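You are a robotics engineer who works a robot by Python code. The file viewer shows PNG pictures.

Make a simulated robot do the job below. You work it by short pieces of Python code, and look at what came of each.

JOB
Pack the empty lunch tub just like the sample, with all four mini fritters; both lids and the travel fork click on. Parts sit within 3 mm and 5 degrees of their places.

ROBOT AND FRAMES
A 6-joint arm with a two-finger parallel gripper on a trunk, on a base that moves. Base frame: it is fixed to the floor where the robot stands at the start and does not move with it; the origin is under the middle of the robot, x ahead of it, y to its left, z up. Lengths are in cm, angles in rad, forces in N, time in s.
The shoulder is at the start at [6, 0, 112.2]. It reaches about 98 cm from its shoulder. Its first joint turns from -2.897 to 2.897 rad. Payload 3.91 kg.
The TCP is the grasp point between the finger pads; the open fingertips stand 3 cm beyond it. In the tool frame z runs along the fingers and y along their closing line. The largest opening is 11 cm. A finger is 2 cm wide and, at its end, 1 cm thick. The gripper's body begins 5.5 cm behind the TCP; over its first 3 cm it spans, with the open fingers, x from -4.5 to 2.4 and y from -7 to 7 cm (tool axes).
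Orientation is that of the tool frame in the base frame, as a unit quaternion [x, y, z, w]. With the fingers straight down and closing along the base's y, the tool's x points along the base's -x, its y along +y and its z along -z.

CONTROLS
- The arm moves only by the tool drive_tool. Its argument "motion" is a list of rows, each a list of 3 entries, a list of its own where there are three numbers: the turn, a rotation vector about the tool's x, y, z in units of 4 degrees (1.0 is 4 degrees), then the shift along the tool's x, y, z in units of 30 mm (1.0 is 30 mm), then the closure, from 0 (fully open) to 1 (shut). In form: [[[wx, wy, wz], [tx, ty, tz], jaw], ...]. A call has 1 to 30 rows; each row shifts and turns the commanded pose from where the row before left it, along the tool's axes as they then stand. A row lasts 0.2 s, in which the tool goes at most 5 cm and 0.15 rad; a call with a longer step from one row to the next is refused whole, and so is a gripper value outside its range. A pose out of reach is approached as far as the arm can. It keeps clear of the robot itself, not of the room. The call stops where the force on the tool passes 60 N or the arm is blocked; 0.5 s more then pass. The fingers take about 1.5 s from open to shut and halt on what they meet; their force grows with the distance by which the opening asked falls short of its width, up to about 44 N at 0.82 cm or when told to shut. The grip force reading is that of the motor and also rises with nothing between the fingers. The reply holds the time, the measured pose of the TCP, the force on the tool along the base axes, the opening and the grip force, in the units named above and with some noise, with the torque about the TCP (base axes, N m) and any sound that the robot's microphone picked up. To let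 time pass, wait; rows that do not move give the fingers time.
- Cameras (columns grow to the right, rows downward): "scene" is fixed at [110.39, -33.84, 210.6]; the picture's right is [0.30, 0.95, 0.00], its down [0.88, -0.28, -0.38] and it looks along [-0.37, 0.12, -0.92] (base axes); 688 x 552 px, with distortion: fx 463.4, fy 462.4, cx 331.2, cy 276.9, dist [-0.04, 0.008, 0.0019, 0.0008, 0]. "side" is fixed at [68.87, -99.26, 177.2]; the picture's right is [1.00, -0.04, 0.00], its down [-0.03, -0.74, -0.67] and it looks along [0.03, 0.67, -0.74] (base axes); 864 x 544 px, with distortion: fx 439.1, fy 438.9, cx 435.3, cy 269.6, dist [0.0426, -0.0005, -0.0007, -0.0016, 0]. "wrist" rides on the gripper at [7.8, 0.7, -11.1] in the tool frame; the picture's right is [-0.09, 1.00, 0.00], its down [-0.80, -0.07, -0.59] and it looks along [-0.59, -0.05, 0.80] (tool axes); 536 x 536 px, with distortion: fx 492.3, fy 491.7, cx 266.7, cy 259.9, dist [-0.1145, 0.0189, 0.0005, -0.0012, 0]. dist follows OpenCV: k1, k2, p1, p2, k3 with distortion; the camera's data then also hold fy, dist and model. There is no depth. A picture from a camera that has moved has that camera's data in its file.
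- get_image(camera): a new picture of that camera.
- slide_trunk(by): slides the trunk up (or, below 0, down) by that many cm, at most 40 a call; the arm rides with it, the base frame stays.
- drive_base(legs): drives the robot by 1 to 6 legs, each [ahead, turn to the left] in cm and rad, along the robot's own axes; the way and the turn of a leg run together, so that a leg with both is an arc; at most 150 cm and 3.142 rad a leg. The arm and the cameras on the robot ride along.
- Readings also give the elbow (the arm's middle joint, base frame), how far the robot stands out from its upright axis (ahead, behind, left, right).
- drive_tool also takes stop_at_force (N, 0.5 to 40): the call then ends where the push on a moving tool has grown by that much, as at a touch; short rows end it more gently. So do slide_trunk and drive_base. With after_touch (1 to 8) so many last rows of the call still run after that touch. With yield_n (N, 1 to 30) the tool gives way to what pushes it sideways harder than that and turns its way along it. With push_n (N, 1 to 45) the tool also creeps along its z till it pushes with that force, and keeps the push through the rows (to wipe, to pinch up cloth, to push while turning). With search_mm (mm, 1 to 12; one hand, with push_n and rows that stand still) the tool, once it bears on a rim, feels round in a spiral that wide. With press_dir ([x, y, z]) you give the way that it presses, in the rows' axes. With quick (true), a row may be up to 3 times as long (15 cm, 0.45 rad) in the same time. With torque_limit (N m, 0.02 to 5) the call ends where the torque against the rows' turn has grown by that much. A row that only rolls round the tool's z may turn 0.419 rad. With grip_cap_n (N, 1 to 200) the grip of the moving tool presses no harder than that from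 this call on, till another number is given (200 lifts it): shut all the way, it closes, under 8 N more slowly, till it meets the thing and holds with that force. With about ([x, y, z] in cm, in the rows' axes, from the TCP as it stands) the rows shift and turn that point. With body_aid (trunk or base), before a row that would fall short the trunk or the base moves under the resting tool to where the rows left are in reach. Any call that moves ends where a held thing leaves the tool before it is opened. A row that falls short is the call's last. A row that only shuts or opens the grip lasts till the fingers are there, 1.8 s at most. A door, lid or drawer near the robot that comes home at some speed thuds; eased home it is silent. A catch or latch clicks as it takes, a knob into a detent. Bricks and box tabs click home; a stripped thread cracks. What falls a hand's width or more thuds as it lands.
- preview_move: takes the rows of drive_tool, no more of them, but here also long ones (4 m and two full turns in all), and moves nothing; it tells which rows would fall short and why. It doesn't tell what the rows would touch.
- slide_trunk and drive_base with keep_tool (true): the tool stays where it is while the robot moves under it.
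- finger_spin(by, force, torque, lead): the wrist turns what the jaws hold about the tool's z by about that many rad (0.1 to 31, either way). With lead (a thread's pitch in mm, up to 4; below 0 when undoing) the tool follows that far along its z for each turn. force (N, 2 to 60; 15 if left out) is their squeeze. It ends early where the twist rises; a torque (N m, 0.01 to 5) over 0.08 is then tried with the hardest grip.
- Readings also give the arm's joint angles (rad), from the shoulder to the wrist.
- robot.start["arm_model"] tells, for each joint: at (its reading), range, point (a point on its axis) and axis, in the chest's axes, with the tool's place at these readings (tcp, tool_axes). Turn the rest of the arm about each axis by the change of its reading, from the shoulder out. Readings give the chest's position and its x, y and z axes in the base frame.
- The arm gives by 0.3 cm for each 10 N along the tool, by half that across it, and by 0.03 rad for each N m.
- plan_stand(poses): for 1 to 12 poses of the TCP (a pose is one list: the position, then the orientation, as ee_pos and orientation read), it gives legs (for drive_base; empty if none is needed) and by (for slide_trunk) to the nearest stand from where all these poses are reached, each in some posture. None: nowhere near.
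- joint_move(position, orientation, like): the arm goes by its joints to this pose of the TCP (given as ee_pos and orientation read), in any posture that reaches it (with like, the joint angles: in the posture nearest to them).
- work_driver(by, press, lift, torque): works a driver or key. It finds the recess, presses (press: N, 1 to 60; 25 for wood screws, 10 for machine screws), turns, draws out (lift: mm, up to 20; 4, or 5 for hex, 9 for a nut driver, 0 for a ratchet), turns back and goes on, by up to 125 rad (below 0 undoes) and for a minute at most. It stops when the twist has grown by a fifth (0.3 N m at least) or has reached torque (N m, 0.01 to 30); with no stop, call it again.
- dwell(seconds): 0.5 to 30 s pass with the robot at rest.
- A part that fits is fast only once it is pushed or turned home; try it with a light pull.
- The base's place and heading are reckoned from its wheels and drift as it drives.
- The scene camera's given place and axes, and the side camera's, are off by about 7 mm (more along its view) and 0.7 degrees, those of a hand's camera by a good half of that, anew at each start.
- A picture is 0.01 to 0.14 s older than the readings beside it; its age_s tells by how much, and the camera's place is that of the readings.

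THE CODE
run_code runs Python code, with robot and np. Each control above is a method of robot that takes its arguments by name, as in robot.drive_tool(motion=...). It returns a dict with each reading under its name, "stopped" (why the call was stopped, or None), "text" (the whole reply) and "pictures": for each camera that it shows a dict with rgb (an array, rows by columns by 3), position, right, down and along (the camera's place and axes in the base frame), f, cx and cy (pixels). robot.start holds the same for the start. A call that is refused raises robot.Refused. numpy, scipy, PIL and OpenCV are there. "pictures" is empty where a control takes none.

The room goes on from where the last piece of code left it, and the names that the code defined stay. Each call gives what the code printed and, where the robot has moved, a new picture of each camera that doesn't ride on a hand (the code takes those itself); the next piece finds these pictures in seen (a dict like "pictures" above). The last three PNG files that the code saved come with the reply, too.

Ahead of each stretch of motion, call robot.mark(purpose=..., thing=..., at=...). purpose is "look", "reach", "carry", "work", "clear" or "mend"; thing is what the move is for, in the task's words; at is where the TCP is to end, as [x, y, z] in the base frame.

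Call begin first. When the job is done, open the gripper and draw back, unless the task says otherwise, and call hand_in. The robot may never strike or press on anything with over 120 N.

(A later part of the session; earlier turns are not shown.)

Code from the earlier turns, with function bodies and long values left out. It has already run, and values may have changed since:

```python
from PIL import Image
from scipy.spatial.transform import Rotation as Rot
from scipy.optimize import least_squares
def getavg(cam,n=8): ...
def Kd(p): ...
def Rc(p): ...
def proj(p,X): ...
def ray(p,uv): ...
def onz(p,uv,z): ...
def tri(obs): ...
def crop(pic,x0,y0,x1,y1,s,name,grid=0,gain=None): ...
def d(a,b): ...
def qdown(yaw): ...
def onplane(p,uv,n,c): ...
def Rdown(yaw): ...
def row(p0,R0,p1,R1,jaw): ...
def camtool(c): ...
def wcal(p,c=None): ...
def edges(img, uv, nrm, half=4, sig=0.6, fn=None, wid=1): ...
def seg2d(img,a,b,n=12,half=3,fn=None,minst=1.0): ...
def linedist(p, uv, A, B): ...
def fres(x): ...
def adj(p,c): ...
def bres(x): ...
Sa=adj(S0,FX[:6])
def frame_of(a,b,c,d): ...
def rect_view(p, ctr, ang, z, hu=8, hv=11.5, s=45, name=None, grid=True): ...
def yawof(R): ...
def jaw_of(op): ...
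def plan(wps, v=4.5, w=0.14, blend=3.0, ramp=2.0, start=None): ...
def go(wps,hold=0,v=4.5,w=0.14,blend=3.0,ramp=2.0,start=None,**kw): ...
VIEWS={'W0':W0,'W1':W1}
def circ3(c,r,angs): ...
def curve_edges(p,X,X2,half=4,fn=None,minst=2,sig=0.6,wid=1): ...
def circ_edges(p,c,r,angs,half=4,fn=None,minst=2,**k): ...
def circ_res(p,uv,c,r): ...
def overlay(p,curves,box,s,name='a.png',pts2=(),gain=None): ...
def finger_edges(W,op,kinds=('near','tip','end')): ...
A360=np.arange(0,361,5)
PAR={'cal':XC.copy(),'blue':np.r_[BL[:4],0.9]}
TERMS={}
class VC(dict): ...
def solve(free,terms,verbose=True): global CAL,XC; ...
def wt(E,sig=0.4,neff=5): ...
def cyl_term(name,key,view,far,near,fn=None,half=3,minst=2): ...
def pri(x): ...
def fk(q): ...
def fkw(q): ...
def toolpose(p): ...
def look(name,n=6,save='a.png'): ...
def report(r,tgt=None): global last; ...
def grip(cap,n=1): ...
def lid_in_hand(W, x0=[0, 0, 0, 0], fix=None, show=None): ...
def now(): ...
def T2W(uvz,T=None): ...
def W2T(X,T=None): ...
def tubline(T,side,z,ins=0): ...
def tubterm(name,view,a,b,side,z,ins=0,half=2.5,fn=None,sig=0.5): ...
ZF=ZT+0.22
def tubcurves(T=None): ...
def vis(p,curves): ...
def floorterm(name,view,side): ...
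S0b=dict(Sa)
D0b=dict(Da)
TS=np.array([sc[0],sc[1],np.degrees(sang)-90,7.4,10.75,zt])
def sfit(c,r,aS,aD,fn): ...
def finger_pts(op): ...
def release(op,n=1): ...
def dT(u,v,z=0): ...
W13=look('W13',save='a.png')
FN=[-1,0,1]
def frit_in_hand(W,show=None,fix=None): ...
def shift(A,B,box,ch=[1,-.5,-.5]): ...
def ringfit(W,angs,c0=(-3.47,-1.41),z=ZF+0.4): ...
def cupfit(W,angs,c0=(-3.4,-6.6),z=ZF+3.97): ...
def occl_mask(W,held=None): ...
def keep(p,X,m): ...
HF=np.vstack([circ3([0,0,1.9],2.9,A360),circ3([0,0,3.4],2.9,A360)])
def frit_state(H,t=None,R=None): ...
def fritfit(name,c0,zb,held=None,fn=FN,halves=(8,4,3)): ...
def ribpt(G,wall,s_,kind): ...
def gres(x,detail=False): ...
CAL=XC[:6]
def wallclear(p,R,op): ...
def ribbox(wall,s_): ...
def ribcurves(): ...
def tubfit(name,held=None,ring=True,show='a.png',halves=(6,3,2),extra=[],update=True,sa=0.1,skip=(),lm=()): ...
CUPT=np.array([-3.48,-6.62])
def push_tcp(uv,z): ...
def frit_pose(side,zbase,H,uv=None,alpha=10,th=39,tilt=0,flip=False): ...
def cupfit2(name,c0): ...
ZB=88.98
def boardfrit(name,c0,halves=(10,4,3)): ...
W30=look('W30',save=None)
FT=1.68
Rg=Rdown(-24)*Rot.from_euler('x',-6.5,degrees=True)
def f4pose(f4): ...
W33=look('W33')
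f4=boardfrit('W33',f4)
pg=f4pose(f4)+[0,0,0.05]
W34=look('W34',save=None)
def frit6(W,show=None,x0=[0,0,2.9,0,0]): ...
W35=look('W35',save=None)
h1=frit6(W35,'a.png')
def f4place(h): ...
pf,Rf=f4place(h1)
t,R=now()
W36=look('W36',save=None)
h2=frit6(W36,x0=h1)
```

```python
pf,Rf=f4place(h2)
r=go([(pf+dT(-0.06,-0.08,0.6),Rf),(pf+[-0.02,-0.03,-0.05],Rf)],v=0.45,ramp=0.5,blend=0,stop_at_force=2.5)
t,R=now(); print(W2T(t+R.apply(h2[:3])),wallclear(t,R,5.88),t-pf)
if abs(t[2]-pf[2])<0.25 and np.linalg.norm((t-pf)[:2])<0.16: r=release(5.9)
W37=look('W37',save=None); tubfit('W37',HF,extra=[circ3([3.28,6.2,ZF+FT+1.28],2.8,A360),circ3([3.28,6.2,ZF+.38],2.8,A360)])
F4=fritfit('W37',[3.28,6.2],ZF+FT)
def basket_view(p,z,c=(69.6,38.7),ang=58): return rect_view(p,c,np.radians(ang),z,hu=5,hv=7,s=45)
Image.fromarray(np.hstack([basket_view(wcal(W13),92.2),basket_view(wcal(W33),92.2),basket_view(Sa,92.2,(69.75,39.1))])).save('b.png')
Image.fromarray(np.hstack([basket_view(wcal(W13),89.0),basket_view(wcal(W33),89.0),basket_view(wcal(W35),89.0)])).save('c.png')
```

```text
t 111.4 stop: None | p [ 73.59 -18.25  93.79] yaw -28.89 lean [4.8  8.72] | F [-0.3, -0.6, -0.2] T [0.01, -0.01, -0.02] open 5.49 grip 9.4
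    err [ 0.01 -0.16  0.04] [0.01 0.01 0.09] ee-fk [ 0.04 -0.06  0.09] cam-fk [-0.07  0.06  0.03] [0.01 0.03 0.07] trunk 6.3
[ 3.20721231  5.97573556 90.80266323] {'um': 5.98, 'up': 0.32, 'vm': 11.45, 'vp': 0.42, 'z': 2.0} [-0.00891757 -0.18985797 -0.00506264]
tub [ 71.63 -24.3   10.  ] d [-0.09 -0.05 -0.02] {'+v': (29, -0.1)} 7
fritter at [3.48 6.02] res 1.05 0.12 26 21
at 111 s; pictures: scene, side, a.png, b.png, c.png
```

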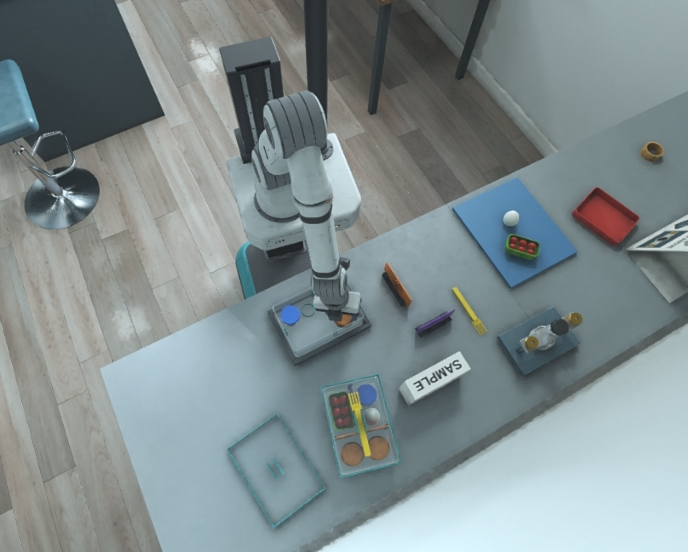

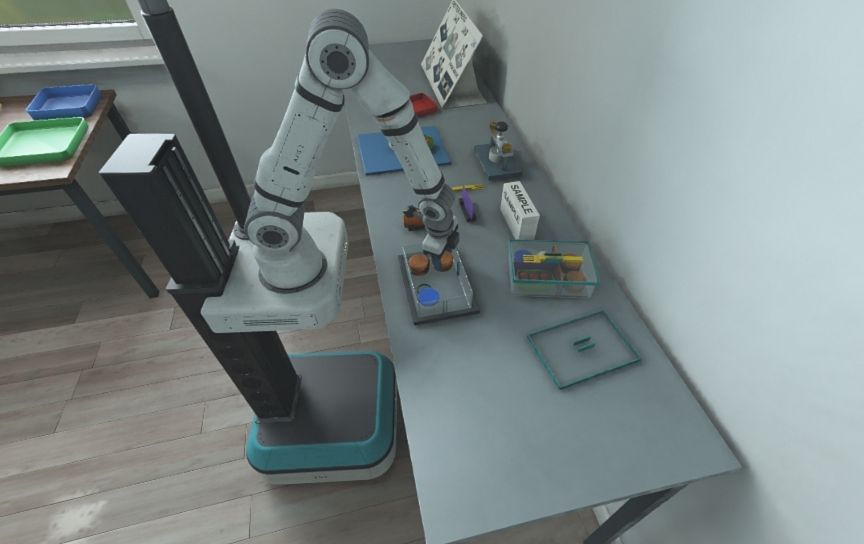

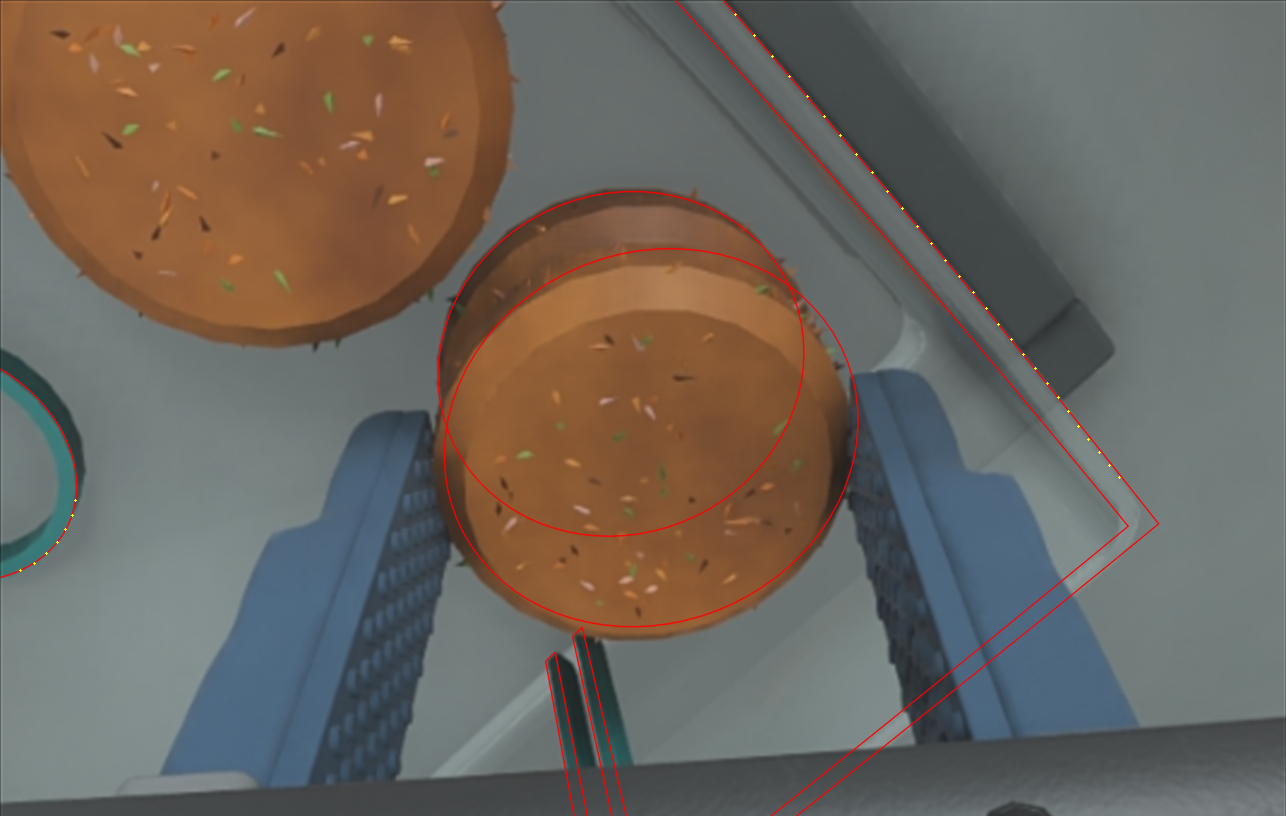

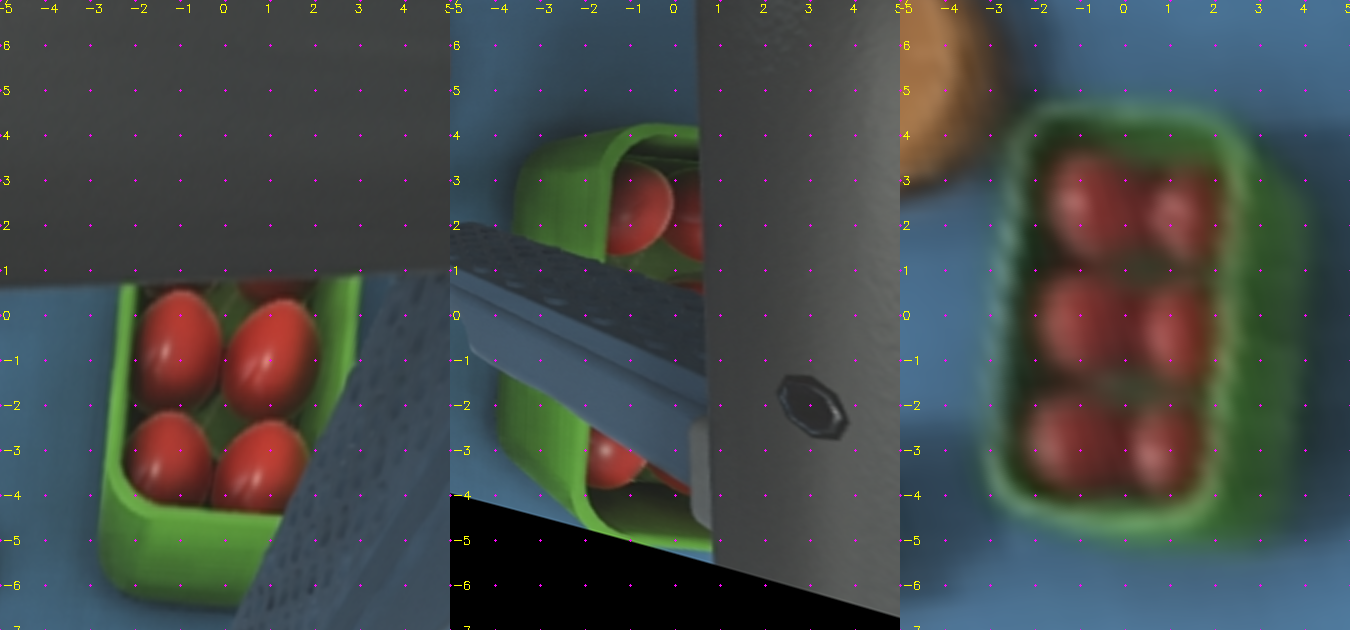

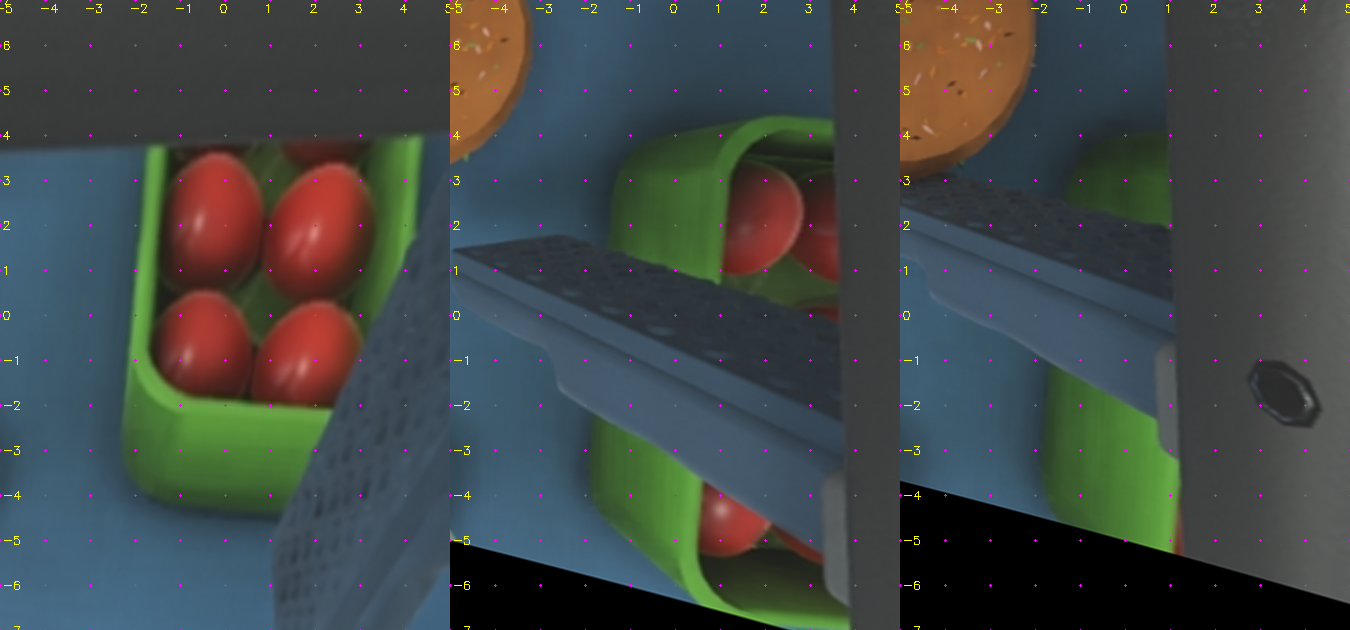

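```python
t,R=now(); print(W2T(t+R.apply(h2[:3])))
r=go([(t+dT(-0.03,0.17),None)],ramp=0)
t,R=now(); c=W2T(t+R.apply(h2[:3])); print(c,wallclear(t,R,5.88))
if np.linalg.norm(c[:2]-[3.27,6.19])<0.16: r=release(5.9)
W37=look('W37',save=None); tubfit('W37',HF,extra=[circ3([3.28,6.2,ZF+FT+1.28],2.8,A360),circ3([3.28,6.2,ZF+.38],2.8,A360)])
F4=fritfit('W37',[3.28,6.2],ZF+FT+0.03)
```

```text
[ 3.29907892  6.01054501 90.80266323]
t 111.9 stop: None | p [ 73.52 -18.05  93.83] yaw -28.79 lean [4.85 8.7 ] | F [1.0, -0.1, -0.1] T [-0.02, -0.01, 0.0] open 5.49 grip 9.9
    err [-0.01  0.04  0.04] [-0.03 -0.07  0.1 ] ee-fk [ 0.14 -0.04  0.07] cam-fk [-0.    0.03 -0.11] [ 0.12  0.11 -0.04] trunk 6.3
[ 3.27155974  6.22170021 90.84239486] {'um': 6.04, 'up': 0.26, 'vm': 11.69, 'vp': 0.17, 'z': 2.04}
t 112.5 stop: None | p [ 73.59 -18.04  93.79] yaw -28.79 lean [4.85 8.7 ] | F [0.2, -0.9, -0.9] T [0.01, 0.03, -0.01] open 5.87 grip 0.0
     ee-fk [ 0.07 -0.03  0.08] cam-fk [-0.07  0.03 -0.1 ] [ 0.11  0.12 -0.03] trunk 6.3
   >> mean force: [-0.15, -0.21, 0.21]
tub [ 71.7  -24.23  10.  ] d [ 0.06  0.06 -0.01] {'+v': (29, -0.1)} 7
fritter at [3.26 6.14] res 0.9 -0.38 29 17
at 113 s; pictures: scene, side, a.png
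```

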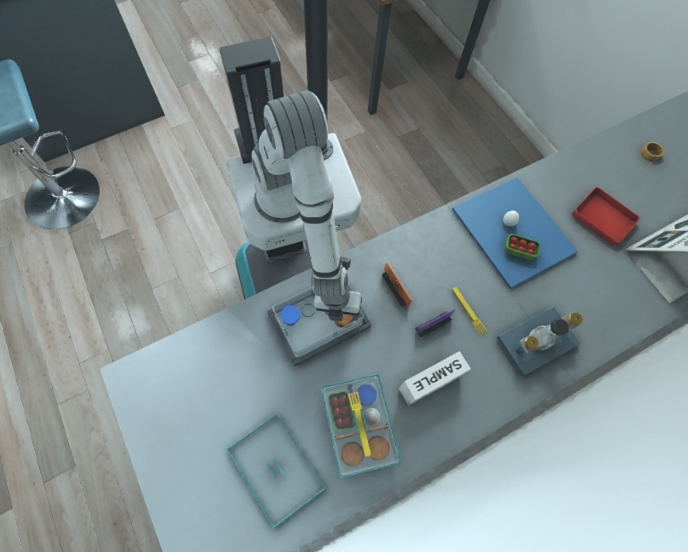

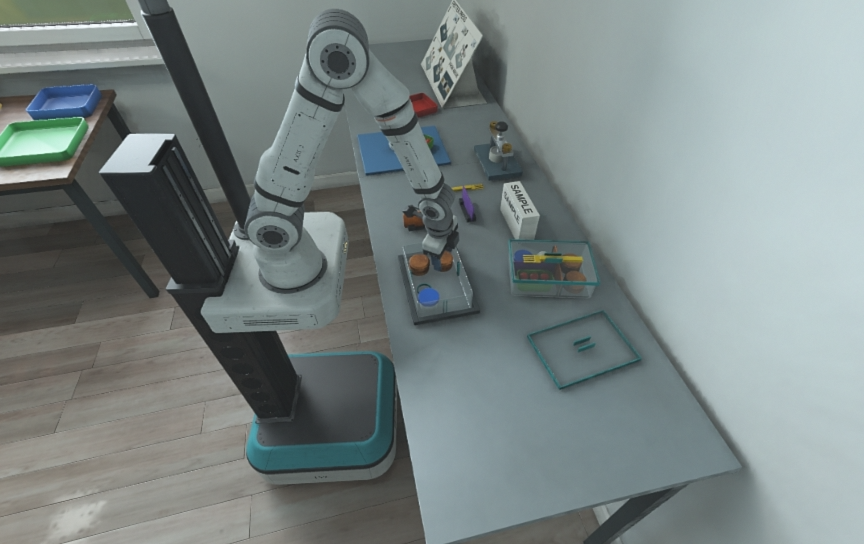

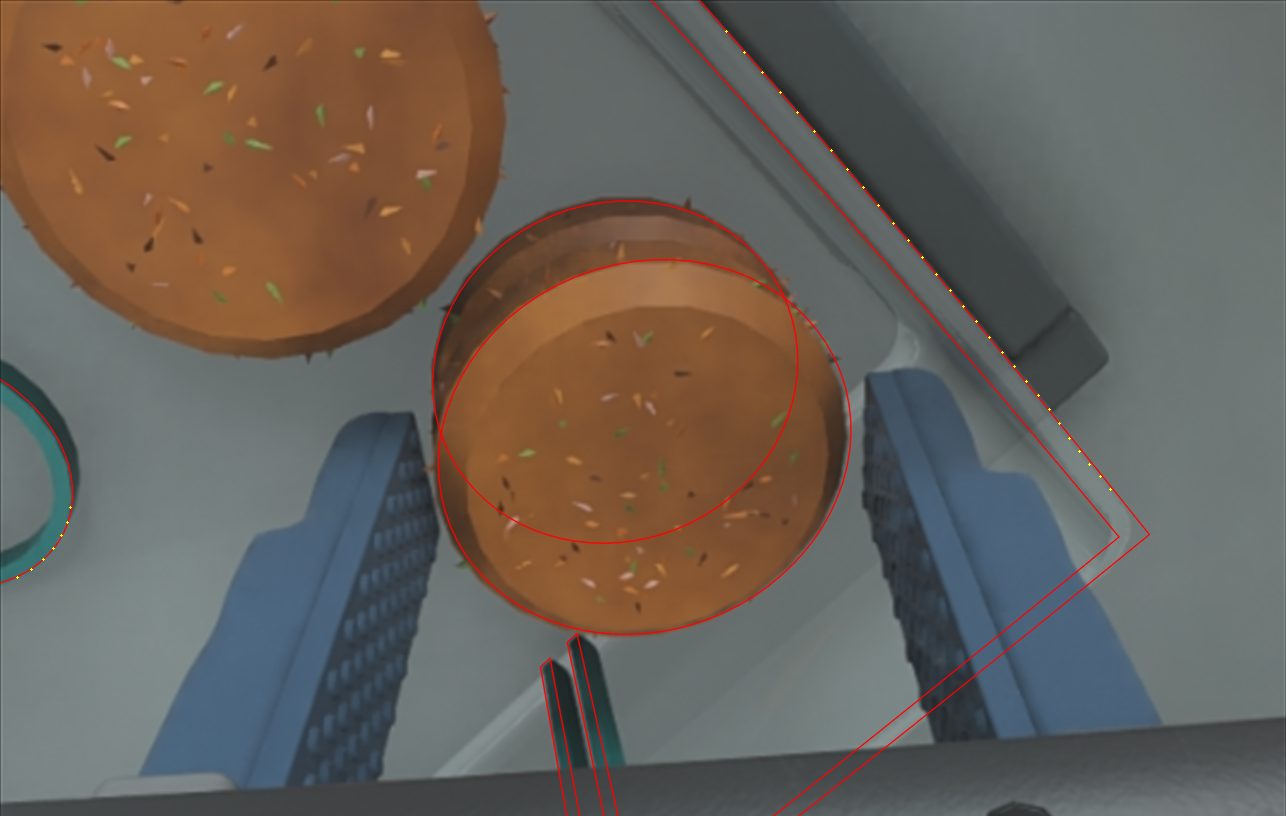

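```python
t,R=now()
robot.mark(purpose='reach',thing='tomato basket',at=[69.6,38.2,95.0])
wps=[(t+dT(-0.08,-0.12,1.5),None,5.9),(t+dT(-0.3,-0.5,9),None,5.9),([69.6,35.5,103],Rdown(-35.5),10.6),([69.6,38.2,100.3],Rdown(-35.5),10.6)]
r=go(wps,blend=3,hold=1,ramp=3)
W38=look('W38')
```

```text
t 116.9 stop: None | p [ 69.78  38.16 100.3 ] yaw -35.67 lean [ 0.06 -0.26] | F [0.4, 0.0, -0.2] T [-0.02, -0.03, 0.01] open 10.7 grip 0.0
    err [ 0.18 -0.04  0.  ] [-0.26 -0.06 -0.17] ee-fk [ 0.03  0.03 -0.12] cam-fk [-0.12  0.05 -0.12] [0.07 0.03 0.08] trunk 6.3
at 117 s; pictures: scene, side, a.png
```

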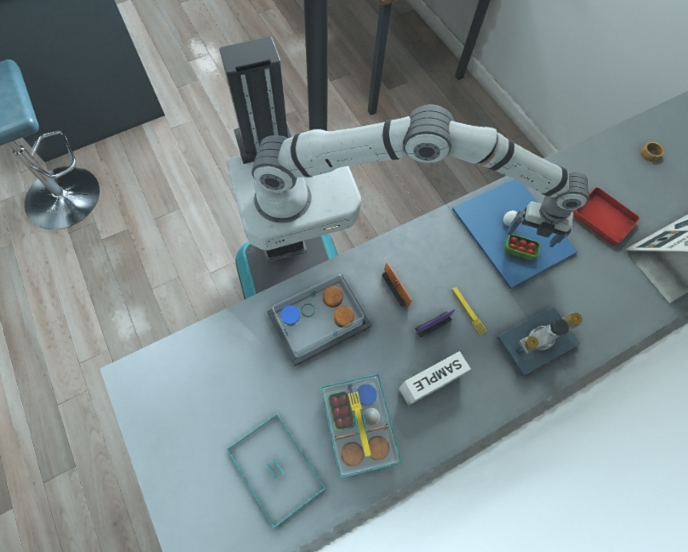

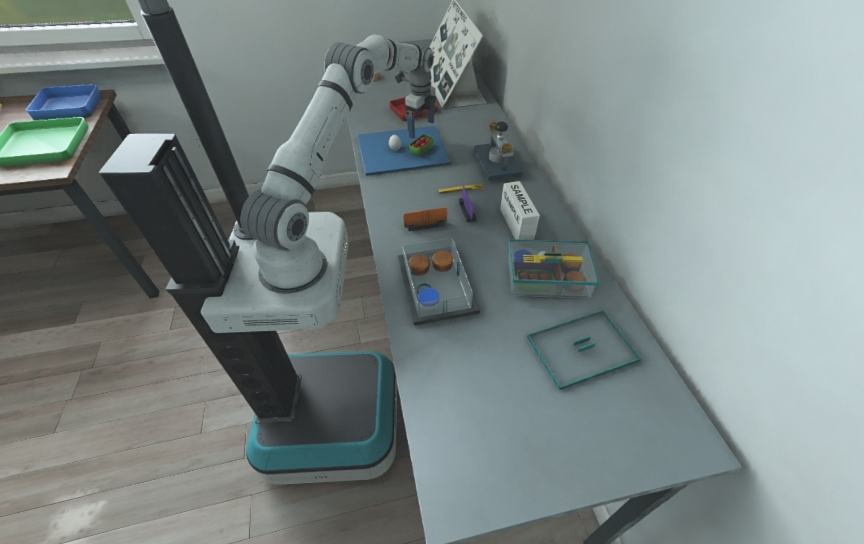

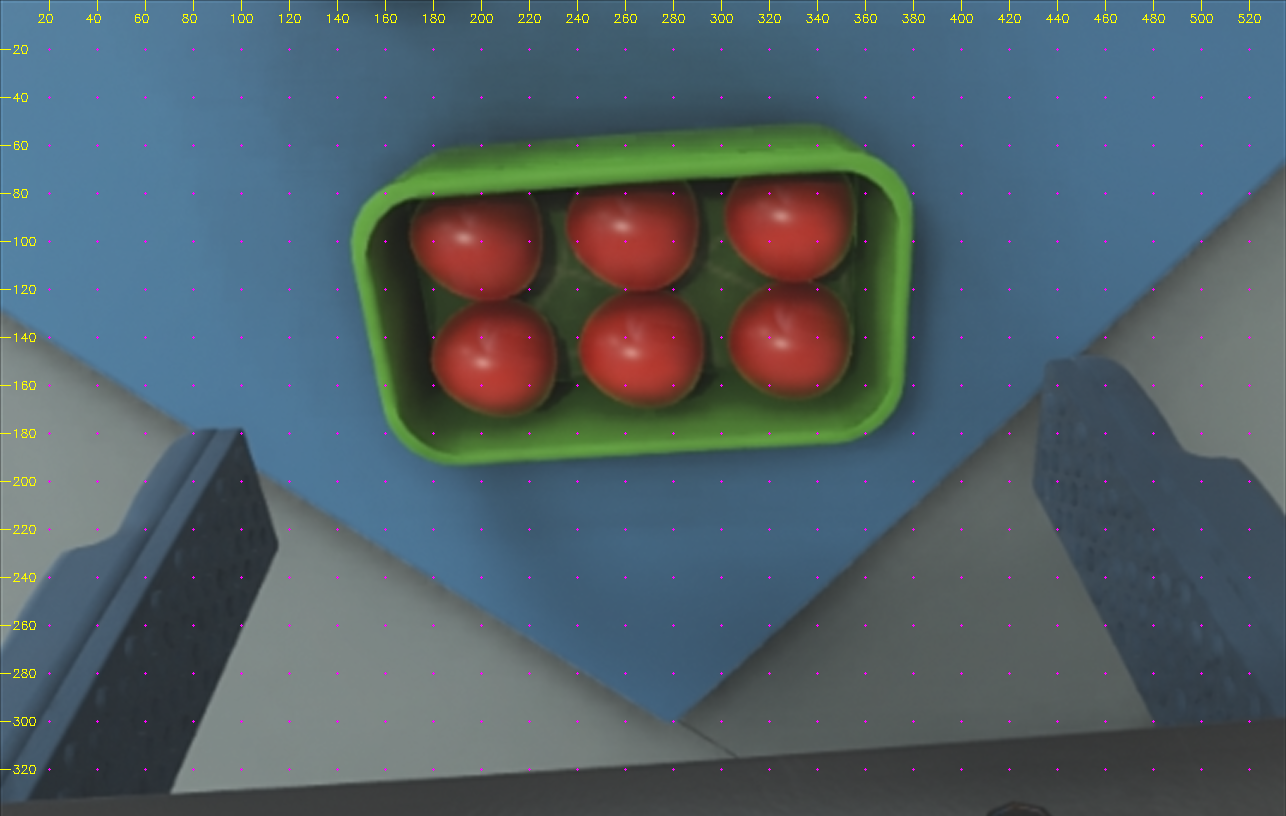

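```python
PAR['bk']=np.array([69.6,38.2,-35.5,2.6,4.5,92.8]); PAR['bkw']=np.array([0.22,0.15])
GF=[-.3,1,-.7]
def bterm(name,view,a,b,side,kind,half=3):
    E=seg2d(VIEWS[view]['rgb'],a,b,12,half,minst=1); w=wt(E,0.5 if view=='W38' else 1.5,2)
    TERMS[name]=lambda P,V:w*linedist(V[view],E,*tubline(P['bk'],side,ZB if kind=='bot' else 'rim',{'out':0,'in':P['bkw'][0],'bot':P['bkw'][1]}[kind]))
bterm('k1','W38',(200,192.7),(340,184.5),'+u','out');bterm('k2','W38',(147,112),(158,166),'-v','out');bterm('k3','W38',(380,95),(376.5,158),'+v','out')
bterm('k4','W38',(185,81.3),(338,71.5),'-u','in');bterm('k5','W38',(195,60),(330,51.5),'-u','bot')
bterm('k6','W13',(216,275),(217.5,315),'-u','out');bterm('k7','W13',(155,261),(190,261.3),'-v','in');bterm('k8','W13',(164,231),(192,231.3),'-v','bot');bterm('k9','W13',(134.5,308),(136.8,322),'+u','out')
bterm('k10','W33',(25,280.7),(55,281.5),'-u','in');bterm('k11','W33',(158,285),(195,286),'-u','in');bterm('k12','W33',(45,237.5),(75,238.3),'-u','bot');bterm('k13','W33',(228.7,305),(228,317),'+v','out')
solve(['bk','bkw'],['k%d'%i for i in range(1,14)])
def rrect(B,ins=0,z=None,rad=1.15):
    a,b=B[3]-ins,B[4]-ins; r_=rad-ins; P=[]
    for k,(su,sv) in enumerate(((1,1),(-1,1),(-1,-1),(1,-1))):
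        P.append(circ3([su*(a-r_),sv*(b-r_),B[5] if z is None else z],r_,np.linspace(90*k,90*k+90,8)))
    P=np.vstack(P+[P[0][:1]]); P=np.vstack([np.linspace(P[i],P[i+1],6) for i in range(len(P)-1)]); return T2W(P,B)
B=PAR['bk']; p=wcal(W38); overlay(p,[rrect(B),rrect(B,PAR['bkw'][0])],(120,30,410,220),4,'a.png')
tom=W2T(onz(p,[(198,99),(263,95),(328.5,91),(205.5,148.5),(267,145),(329,141)],ZB+1.9),B); print(tom.round(2),tom.mean(0))
h=B[5]-ZB; zs=ZF+h+0.1
# sample: tomato centroids in the scene picture
im=S0b['rgb']; red=np.clip(im[...,0]-im[...,1]-12,0,None); out=[]
for c in[(334.6,400.5),(342.6,399),(336.5,411.5),(344.7,409.7),(338.8,422.3),(347,420.6)]:
    c=np.array(c)
    for it in range(5):
        yy,xx=np.mgrid[380:440,320:360]; w=red[380:440,320:360]*(((xx-c[0])/4.0)**2+((yy-c[1])/5.4)**2<1); c=np.array([(w*xx).sum(),(w*yy).sum()])/w.sum()
    out.append(c)
ts=W2T(onz(S0b,out,ZF+2.2),TS); print(ts.round(2),ts.mean(0))
Bs=np.r_[T2W([3.5,-4.25,0],TS)[:2],TS[2],B[3],B[4],zs]
Image.fromarray(np.hstack([overlay(S0b,[rrect(Bs)],(320,382,365,437),12,None,gain=True),overlay(D0b,[rrect(Bs)],(508,250,563,305),12,None,gain=True)])).save('b.png')
```

```text
bk [ 69.598  38.117 -36.972   2.745   4.63   92.404] +- [0.022 0.018 0.257 0.035 0.019 0.068]
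bkw [0.577 0.655] +- [0.061 0.049]
{'k1': 0.21, 'k2': 0.06, 'k3': 0.12, 'k4': 0.1, 'k5': 0.17, 'k6': 0.05, 'k7': 0.09, 'k8': 0.11, 'k9': 0.93, 'k10': 0.13, 'k11': 0.08, 'k12': 0.69, 'k13': 0.19}
[[-0.94 -2.77 90.88]
 [-0.91  0.   90.88]
 [-0.91  2.77 90.88]
 [ 1.35 -2.76 90.88]
 [ 1.38  0.01 90.88]
 [ 1.36  2.78 90.88]] [ 0.22090641  0.00513683 90.88      ]
[[ 4.25 -7.   90.35]
 [ 2.59 -7.01 90.35]
 [ 4.48 -4.46 90.35]
 [ 2.68 -4.29 90.35]
 [ 4.42 -1.79 90.35]
 [ 2.82 -1.65 90.35]] [ 3.53910105 -4.36797312 90.35      ]
at 117 s; pictures: a.png, b.png
```

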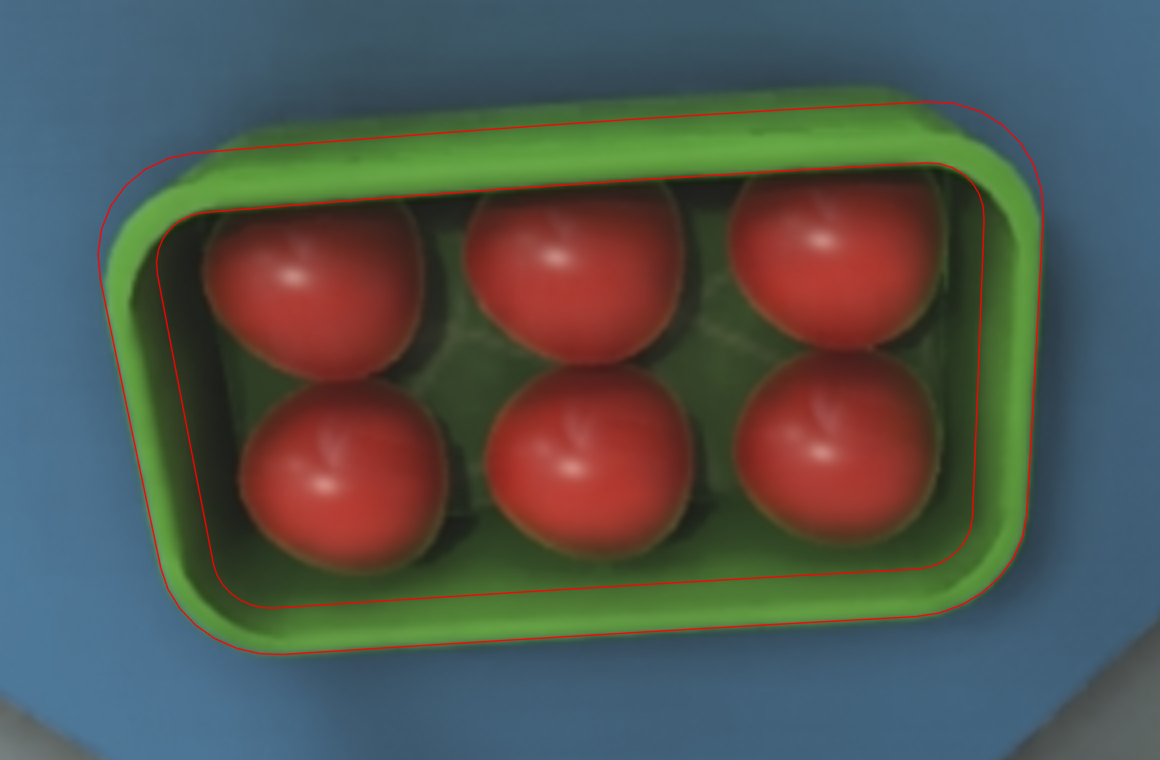

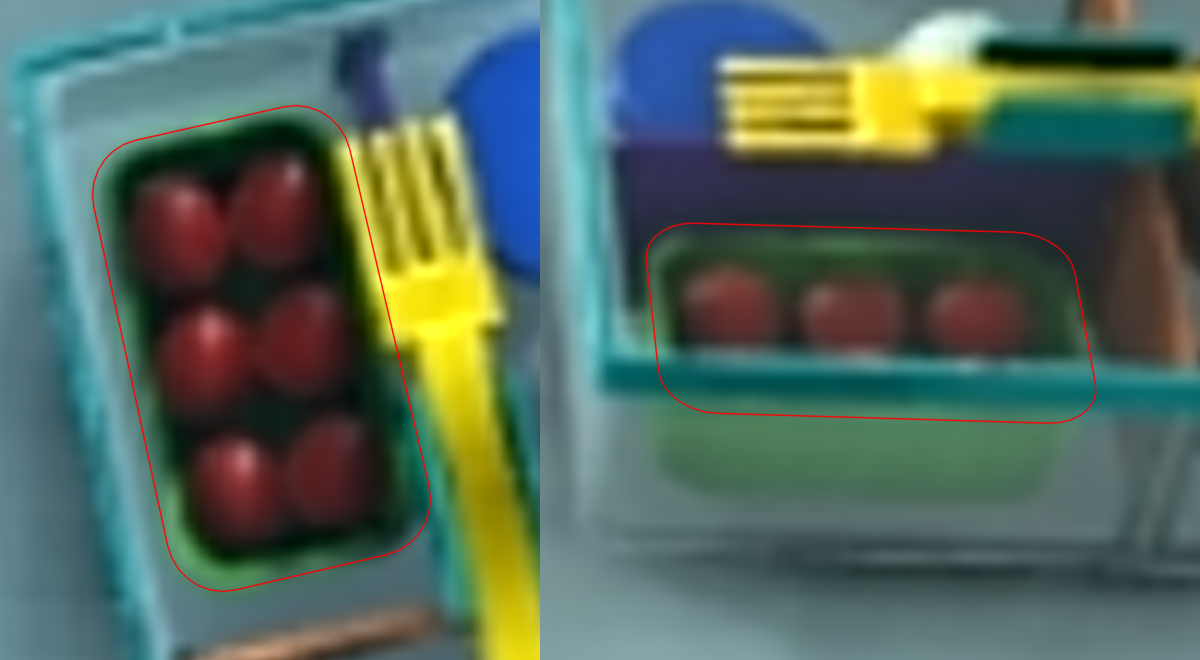

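```python
bterm('k14','W38',(152.8,112),(162.5,163),'-v','in',2);bterm('k15','W38',(374.5,95),(372,156),'+v','in',2)
TERMS['kp']=lambda P,V:(P['bkw'][0]-0.21)/0.01
solve(['bk','bkw'],['k%d'%i for i in range(1,16)]+['kp'])
B=PAR['bk']; p=wcal(W38); overlay(p,[rrect(B),rrect(B,PAR['bkw'][0])],(120,30,410,220),4,'a.png')
h=B[5]-ZB; zs=ZF+h+0.1
x=np.array([3.5,-4.3,0.0])
for it in range(2):
    Bs=np.r_[T2W([x[0],x[1],0],TS)[:2],TS[2],B[3],B[4],zs]; Es={}
    for s_,sg in(('+u',1),('+v',-1),('-v',1)):
        A,B_=tubline(Bs,s_,'rim',0.25); X=A+np.linspace(.22,.78,15)[:,None]*(B_-A); Es[s_]=curve_edges(S0b,X,X+sg*(B_-A)*.01,2,fn=[.33]*3,minst=1)
    s=least_squares(lambda x:np.concatenate([linedist(S0b,Es[k],*tubline(np.r_[T2W([x[0],x[1],0],TS)[:2],TS[2],B[3],B[4],zs],k,'rim',x[2])) for k in Es]),x); x=s.x
print('sample basket',x)
A=T2W([-6,1.85,93.3],TS);B_=T2W([6,1.85,93.3],TS); X=A+np.r_[np.linspace(0,.3,10),np.linspace(.7,1,10)][:,None]*(B_-A)
e1=curve_edges(S0b,X,X+(B_-A)*.01,2.5,fn=[1,0,-1]);e2=curve_edges(S0b,X,X+(B_-A)*.01,2.5,fn=[-1,0,1]); print('divider',W2T(onz(S0b,e1,93.3),TS)[:,1].mean(),W2T(onz(S0b,e2,93.3),TS)[:,1].mean())
```

```text
bk [ 69.648  38.093 -37.091   2.555   4.563  92.658] +- [0.022 0.019 0.266 0.016 0.017 0.059]
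bkw [0.23  0.418] +- [0.014 0.032]
{'k1': 0.18, 'k2': 0.14, 'k3': 0.1, 'k4': 0.63, 'k5': 0.27, 'k6': 1.2, 'k7': 0.37, 'k8': 0.45, 'k9': 0.74, 'k10': 0.63, 'k11': 0.66, 'k12': 0.68, 'k13': 0.33, 'k14': 0.13, 'k15': 0.13, 'kp': 2.01}
sample basket [ 3.65948941 -4.29597504  0.20234738]
divider 2.203847687797089 1.5346807734993149
at 117 s; pictures: a.png
```

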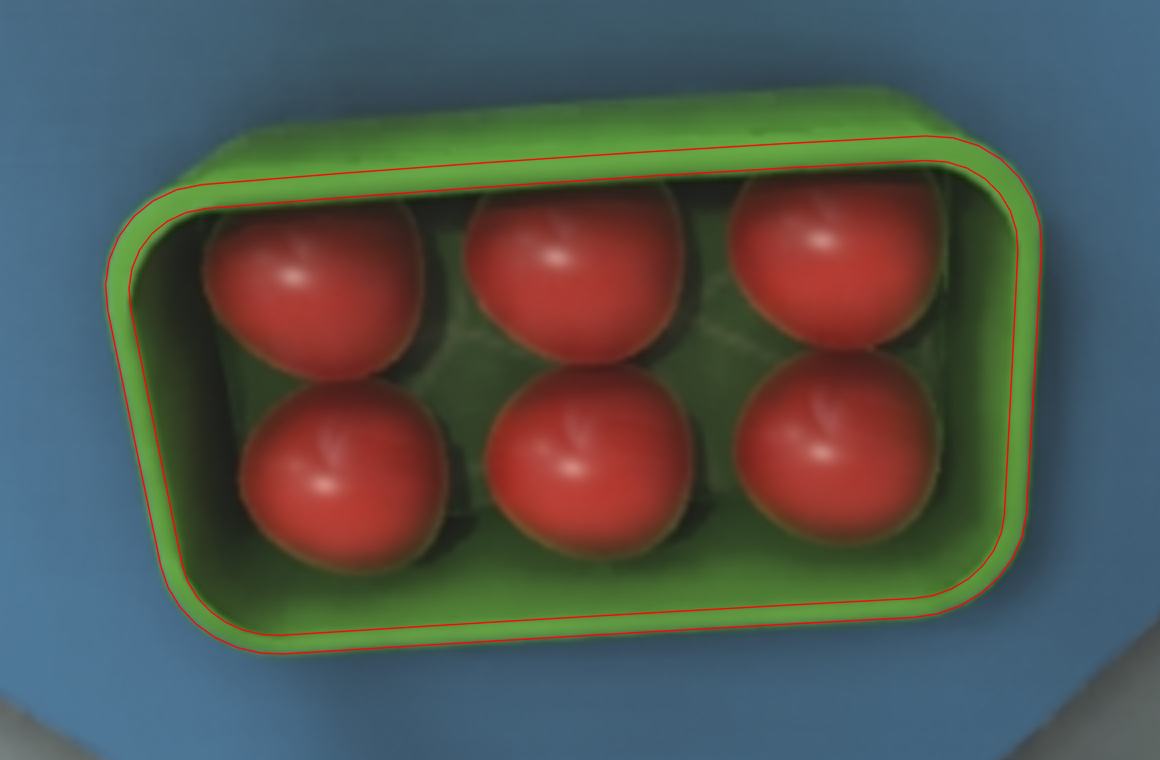

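```python
r=go([([B[0],B[1],94.8],Rdown(B[2]),10.2)],v=1.8,ramp=1.5)
r=grip(10)
W39=look('W39',save=None)
def basket_in_hand(W,x0,show=None,level=False):
    q=camtool(CAL); q['rgb']=W['rgb']; x=np.array(x0,float); a,b=B[3],B[4]; hh=B[5]-ZB
    tf=lambda x,P:x[:3]+Rot.from_rotvec(np.radians(x[3:6])).apply(P)
    L=[([-a,-3,0],[-a,3,0]),([a-.26,-3,0],[a-.26,3,0]),([a-.42,-2.8,hh],[a-.42,2.8,hh]),([-1.2,b-.23,0],[1.2,b-.23,0]),([-1.2,-b+.23,0],[1.2,-b+.23,0])]
    for h_ in(5,3):
        Es=[]
        for A_,B_ in L:
            X=tf(x,np.linspace(A_,B_,14)); Es.append(curve_edges(q,X,X+(X[-1]-X[0])*.01,h_,minst=1))
        s=least_squares(lambda x:np.concatenate([linedist(q,E,*tf(x,l)) for E,l in zip(Es,L) if len(E)]+[(x[3:5]-np.array(x0)[3:5])/(0.05 if level else 2)]),x,loss='soft_l1'); x=s.x
    print('basket in hand',x.round(2),round(np.std(s.fun),2),[len(E) for E in Es])
    if show: overlay(q,[tf(x,rrect(np.r_[0,0,0,a,b,0]))],(0,0,536,340),2.4,show,Es)
    return x
hb=basket_in_hand(W39,[0,0,2.15,0,0,0],'a.png',True)
def basket_pose(hb,alpha,uv=(3.52,-4.33)):
    hh=B[5]-ZB; Rb=Rdown(PAR['tub'][2])*Rot.from_euler('x',alpha,degrees=True); R=Rb*Rot.from_rotvec(np.radians(hb[3:6])).inv()
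    piv=np.array([0,4.1,hh]); return T2W([uv[0],uv[1]+4.1,ZF])-Rb.apply(piv)-R.apply(hb[:3]),R
for al_ in(3,4,5,6):
    pf,Rf=basket_pose(hb,al_); print(al_,pf.round(2),wallclear(pf,Rf,r['opening']+0.4))
```

```text
t 118.3 stop: None | p [69.52 38.21 94.81] yaw -36.79 lean [-0.11  0.09] | F [1.0, -0.3, 0.3] T [0.01, -0.01, 0.01] open 10.26 grip 0.1
    err [-0.13  0.12  0.01] [0.09 0.11 0.3 ] ee-fk [-0.02 -0.02 -0.02] cam-fk [ 0.04 -0.07 -0.11] [-0.02  0.05 -0.06] trunk 6.3
t 119.9 stop: None | p [69.61 38.08 94.88] yaw -36.91 lean [-0.16 -0.01] | F [-0.3, -0.2, 0.0] T [0.04, -0.02, 0.02] open 8.94 grip 7.0
     ee-fk [-0.1   0.08 -0.04] cam-fk [-0.04  0.04 -0.13] [0.04 0.02 0.07] trunk 6.3
   >> mean force: [0.03, 0.11, 0.23]
basket in hand [ 0.08  0.03  1.86  0.01 -0.02  0.46] 1.56 [14, 14, 14, 14, 14]
3 [ 75.96 -27.61  93.9 ] {'um': 9.3, 'up': 2.09, 'vm': -0.15, 'vp': 7.95, 'z': 2.46}
4 [ 75.94 -27.51  93.96] {'um': 9.3, 'up': 2.09, 'vm': -0.05, 'vp': 7.84, 'z': 2.43}
5 [ 75.92 -27.41  94.03] {'um': 9.3, 'up': 2.09, 'vm': 0.05, 'vp': 7.74, 'z': 2.4}
6 [ 75.9  -27.31  94.09] {'um': 9.3, 'up': 2.09, 'vm': 0.16, 'vp': 7.63, 'z': 2.36}
at 120 s; pictures: scene, side, a.png
```

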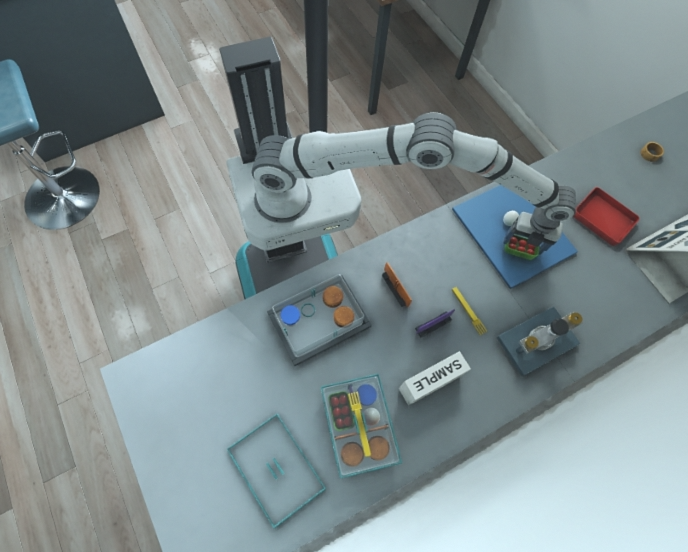

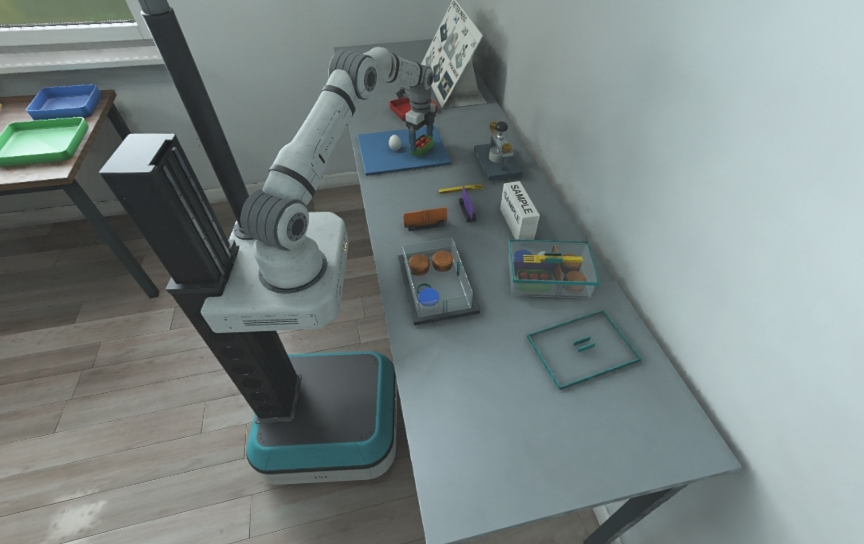

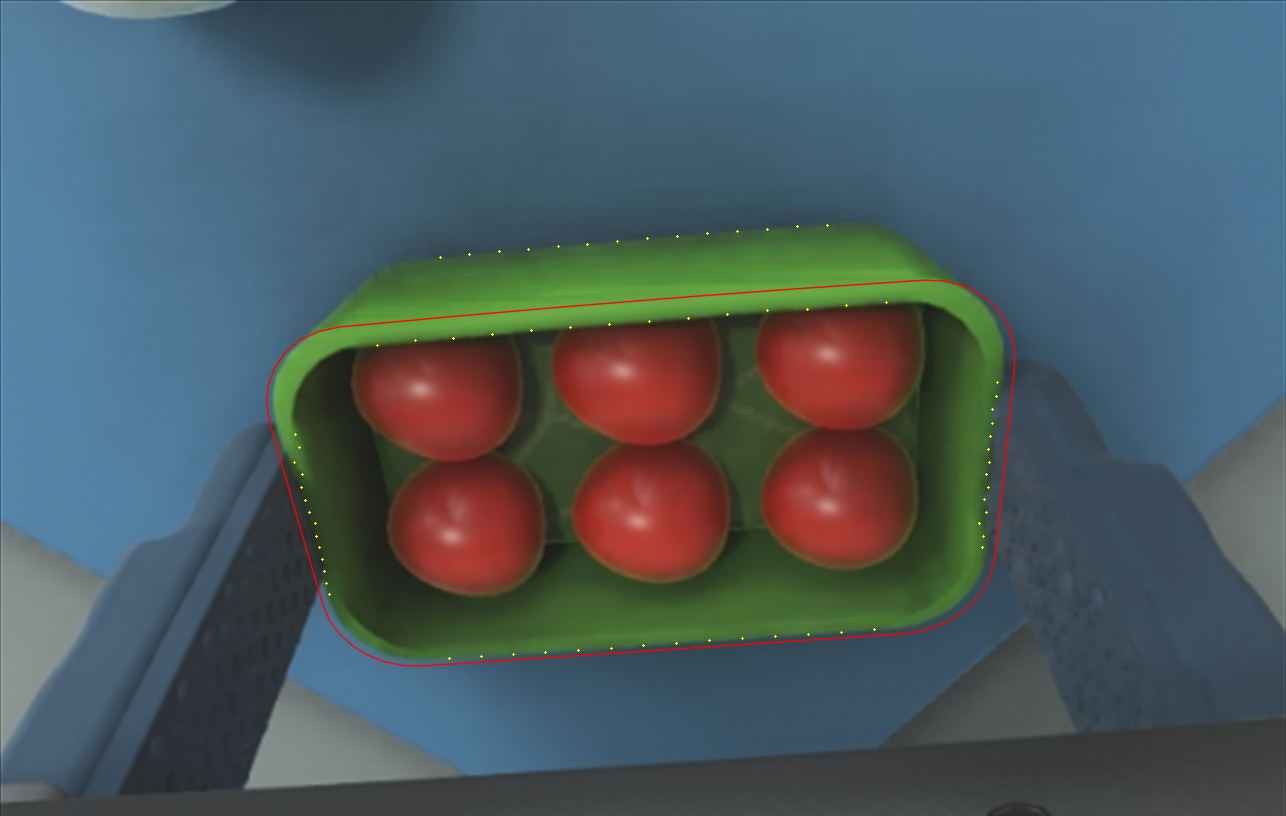

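```python
B[3],B[4]=2.53,4.52
def basket_in_hand(W,x0,show=None,level=False):
    q=camtool(CAL); q['rgb']=W['rgb']; x=np.array(x0,float); a,b=B[3],B[4]; hh=B[5]-ZB
    tf=lambda x,P:x[:3]+Rot.from_rotvec(np.radians(x[3:6])).apply(P)
    L=[([-a,-3,0],[-a,3,0]),([a-.27,-3,0],[a-.27,3,0]),([a-.42,-2.8,hh],[a-.42,2.8,hh]),([-1.2,b,0],[1.2,b,0]),([-1.2,-b,0],[1.2,-b,0])]
    g=np.array([0,1,-1.]); FNs=[None,None,None,g,-g]
    for h_ in(5,3):
        Es=[]
        for (A_,B_),fn in zip(L,FNs):
            X=tf(x,np.linspace(A_,B_,14)); Es.append(curve_edges(q,X,X-(X[-1]-X[0])*.01,h_,fn=fn,minst=1))
        s=least_squares(lambda x:np.concatenate([linedist(q,E,*tf(x,l)) for E,l in zip(Es,L) if len(E)]+[(x[3:5]-np.array(x0)[3:5])/(0.05 if level else 2)]),x,loss='soft_l1'); x=s.x
    print('basket in hand',x.round(2),round(np.std(s.fun),2),[len(E) for E in Es])
    if show: overlay(q,[tf(x,rrect(np.r_[0,0,0,a,b,0]))],(0,0,536,340),2.4,show,Es)
    return x
hb=basket_in_hand(W39,[0,0,2.1,0,0,0],'b.png',True)
t,R=now(); B[5]=t[2]-hb[2]; print(B[5]); hb=basket_in_hand(W39,hb,'b.png',True)
for al_ in(3,4,5,6,7):
    pf,Rf=basket_pose(hb,al_); print(al_,pf.round(2),wallclear(pf,Rf,9.34))
assert abs(hb[2]-2.1)<0.25
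pf,Rf=basket_pose(hb,6)
robot.mark(purpose='carry',thing='tomato basket',at=list(map(float,pf)))
r=go([(t+[0,-0.5,9.5],None),(pf+dT(0,1.0,10),Rf),(pf+dT(0,0.7,7),Rf)],v=4,blend=4,hold=1,ramp=3)
HB=np.array([[x,y,z] for x in(-2.6,2.6) for y in(-4.6,4.6) for z in(2.0,5.8)])
W40=look('W40',save=None); tubfit('W40',HB,extra=[circ3([*CUPT,ZF+3.97],2.57,A360)]); hb2=basket_in_hand(W40,hb)
```

```text
basket in hand [-0.05 -0.01  2.18 -0.   -0.18  0.23] 0.96 [14, 14, 14, 14, 14]
92.69568361824699
basket in hand [-0.05 -0.01  2.19 -0.01 -0.34  0.24] 0.93 [14, 14, 14, 14, 14]
3 [ 75.82 -27.57  94.26] {'um': 9.18, 'up': 2.24, 'vm': -0.09, 'vp': 7.92, 'z': 2.81}
4 [ 75.8  -27.47  94.33] {'um': 9.18, 'up': 2.24, 'vm': 0.28, 'vp': 7.81, 'z': 2.78}
5 [ 75.78 -27.36  94.39] {'um': 9.18, 'up': 2.24, 'vm': 0.35, 'vp': 7.7, 'z': 2.75}
6 [ 75.76 -27.25  94.45] {'um': 9.18, 'up': 2.24, 'vm': 0.41, 'vp': 7.57, 'z': 2.72}
7 [ 75.75 -27.15  94.51] {'um': 9.18, 'up': 2.24, 'vm': 0.48, 'vp': 7.46, 'z': 2.68}
t 125.0 stop: None | p [ 75.39 -26.59 101.14] yaw 9.95 lean [ 0.66 -5.66] | F [0.8, -0.2, -0.8] T [0.05, 0.0, 0.01] open 8.94 grip 7.3
    err [-0.25 -0.03 -0.31] [ 0.31  0.01 -0.24] ee-fk [ 0.13 -0.15 -0.1 ] cam-fk [ 0.    0.   -0.11] [-0.13  0.14  0.03] trunk 6.3
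tub [ 71.68 -24.21  10.  ] d [-0.02  0.03  0.  ] {'+u': (2, -0.0), '-v': (18, 0.0)} 0
basket in hand [-0.04 -0.02  2.19 -0.51 -1.23 -0.04] 0.63 [14, 14, 14, 14, 14]
at 125 s; pictures: scene, side, b.png, a.png
```

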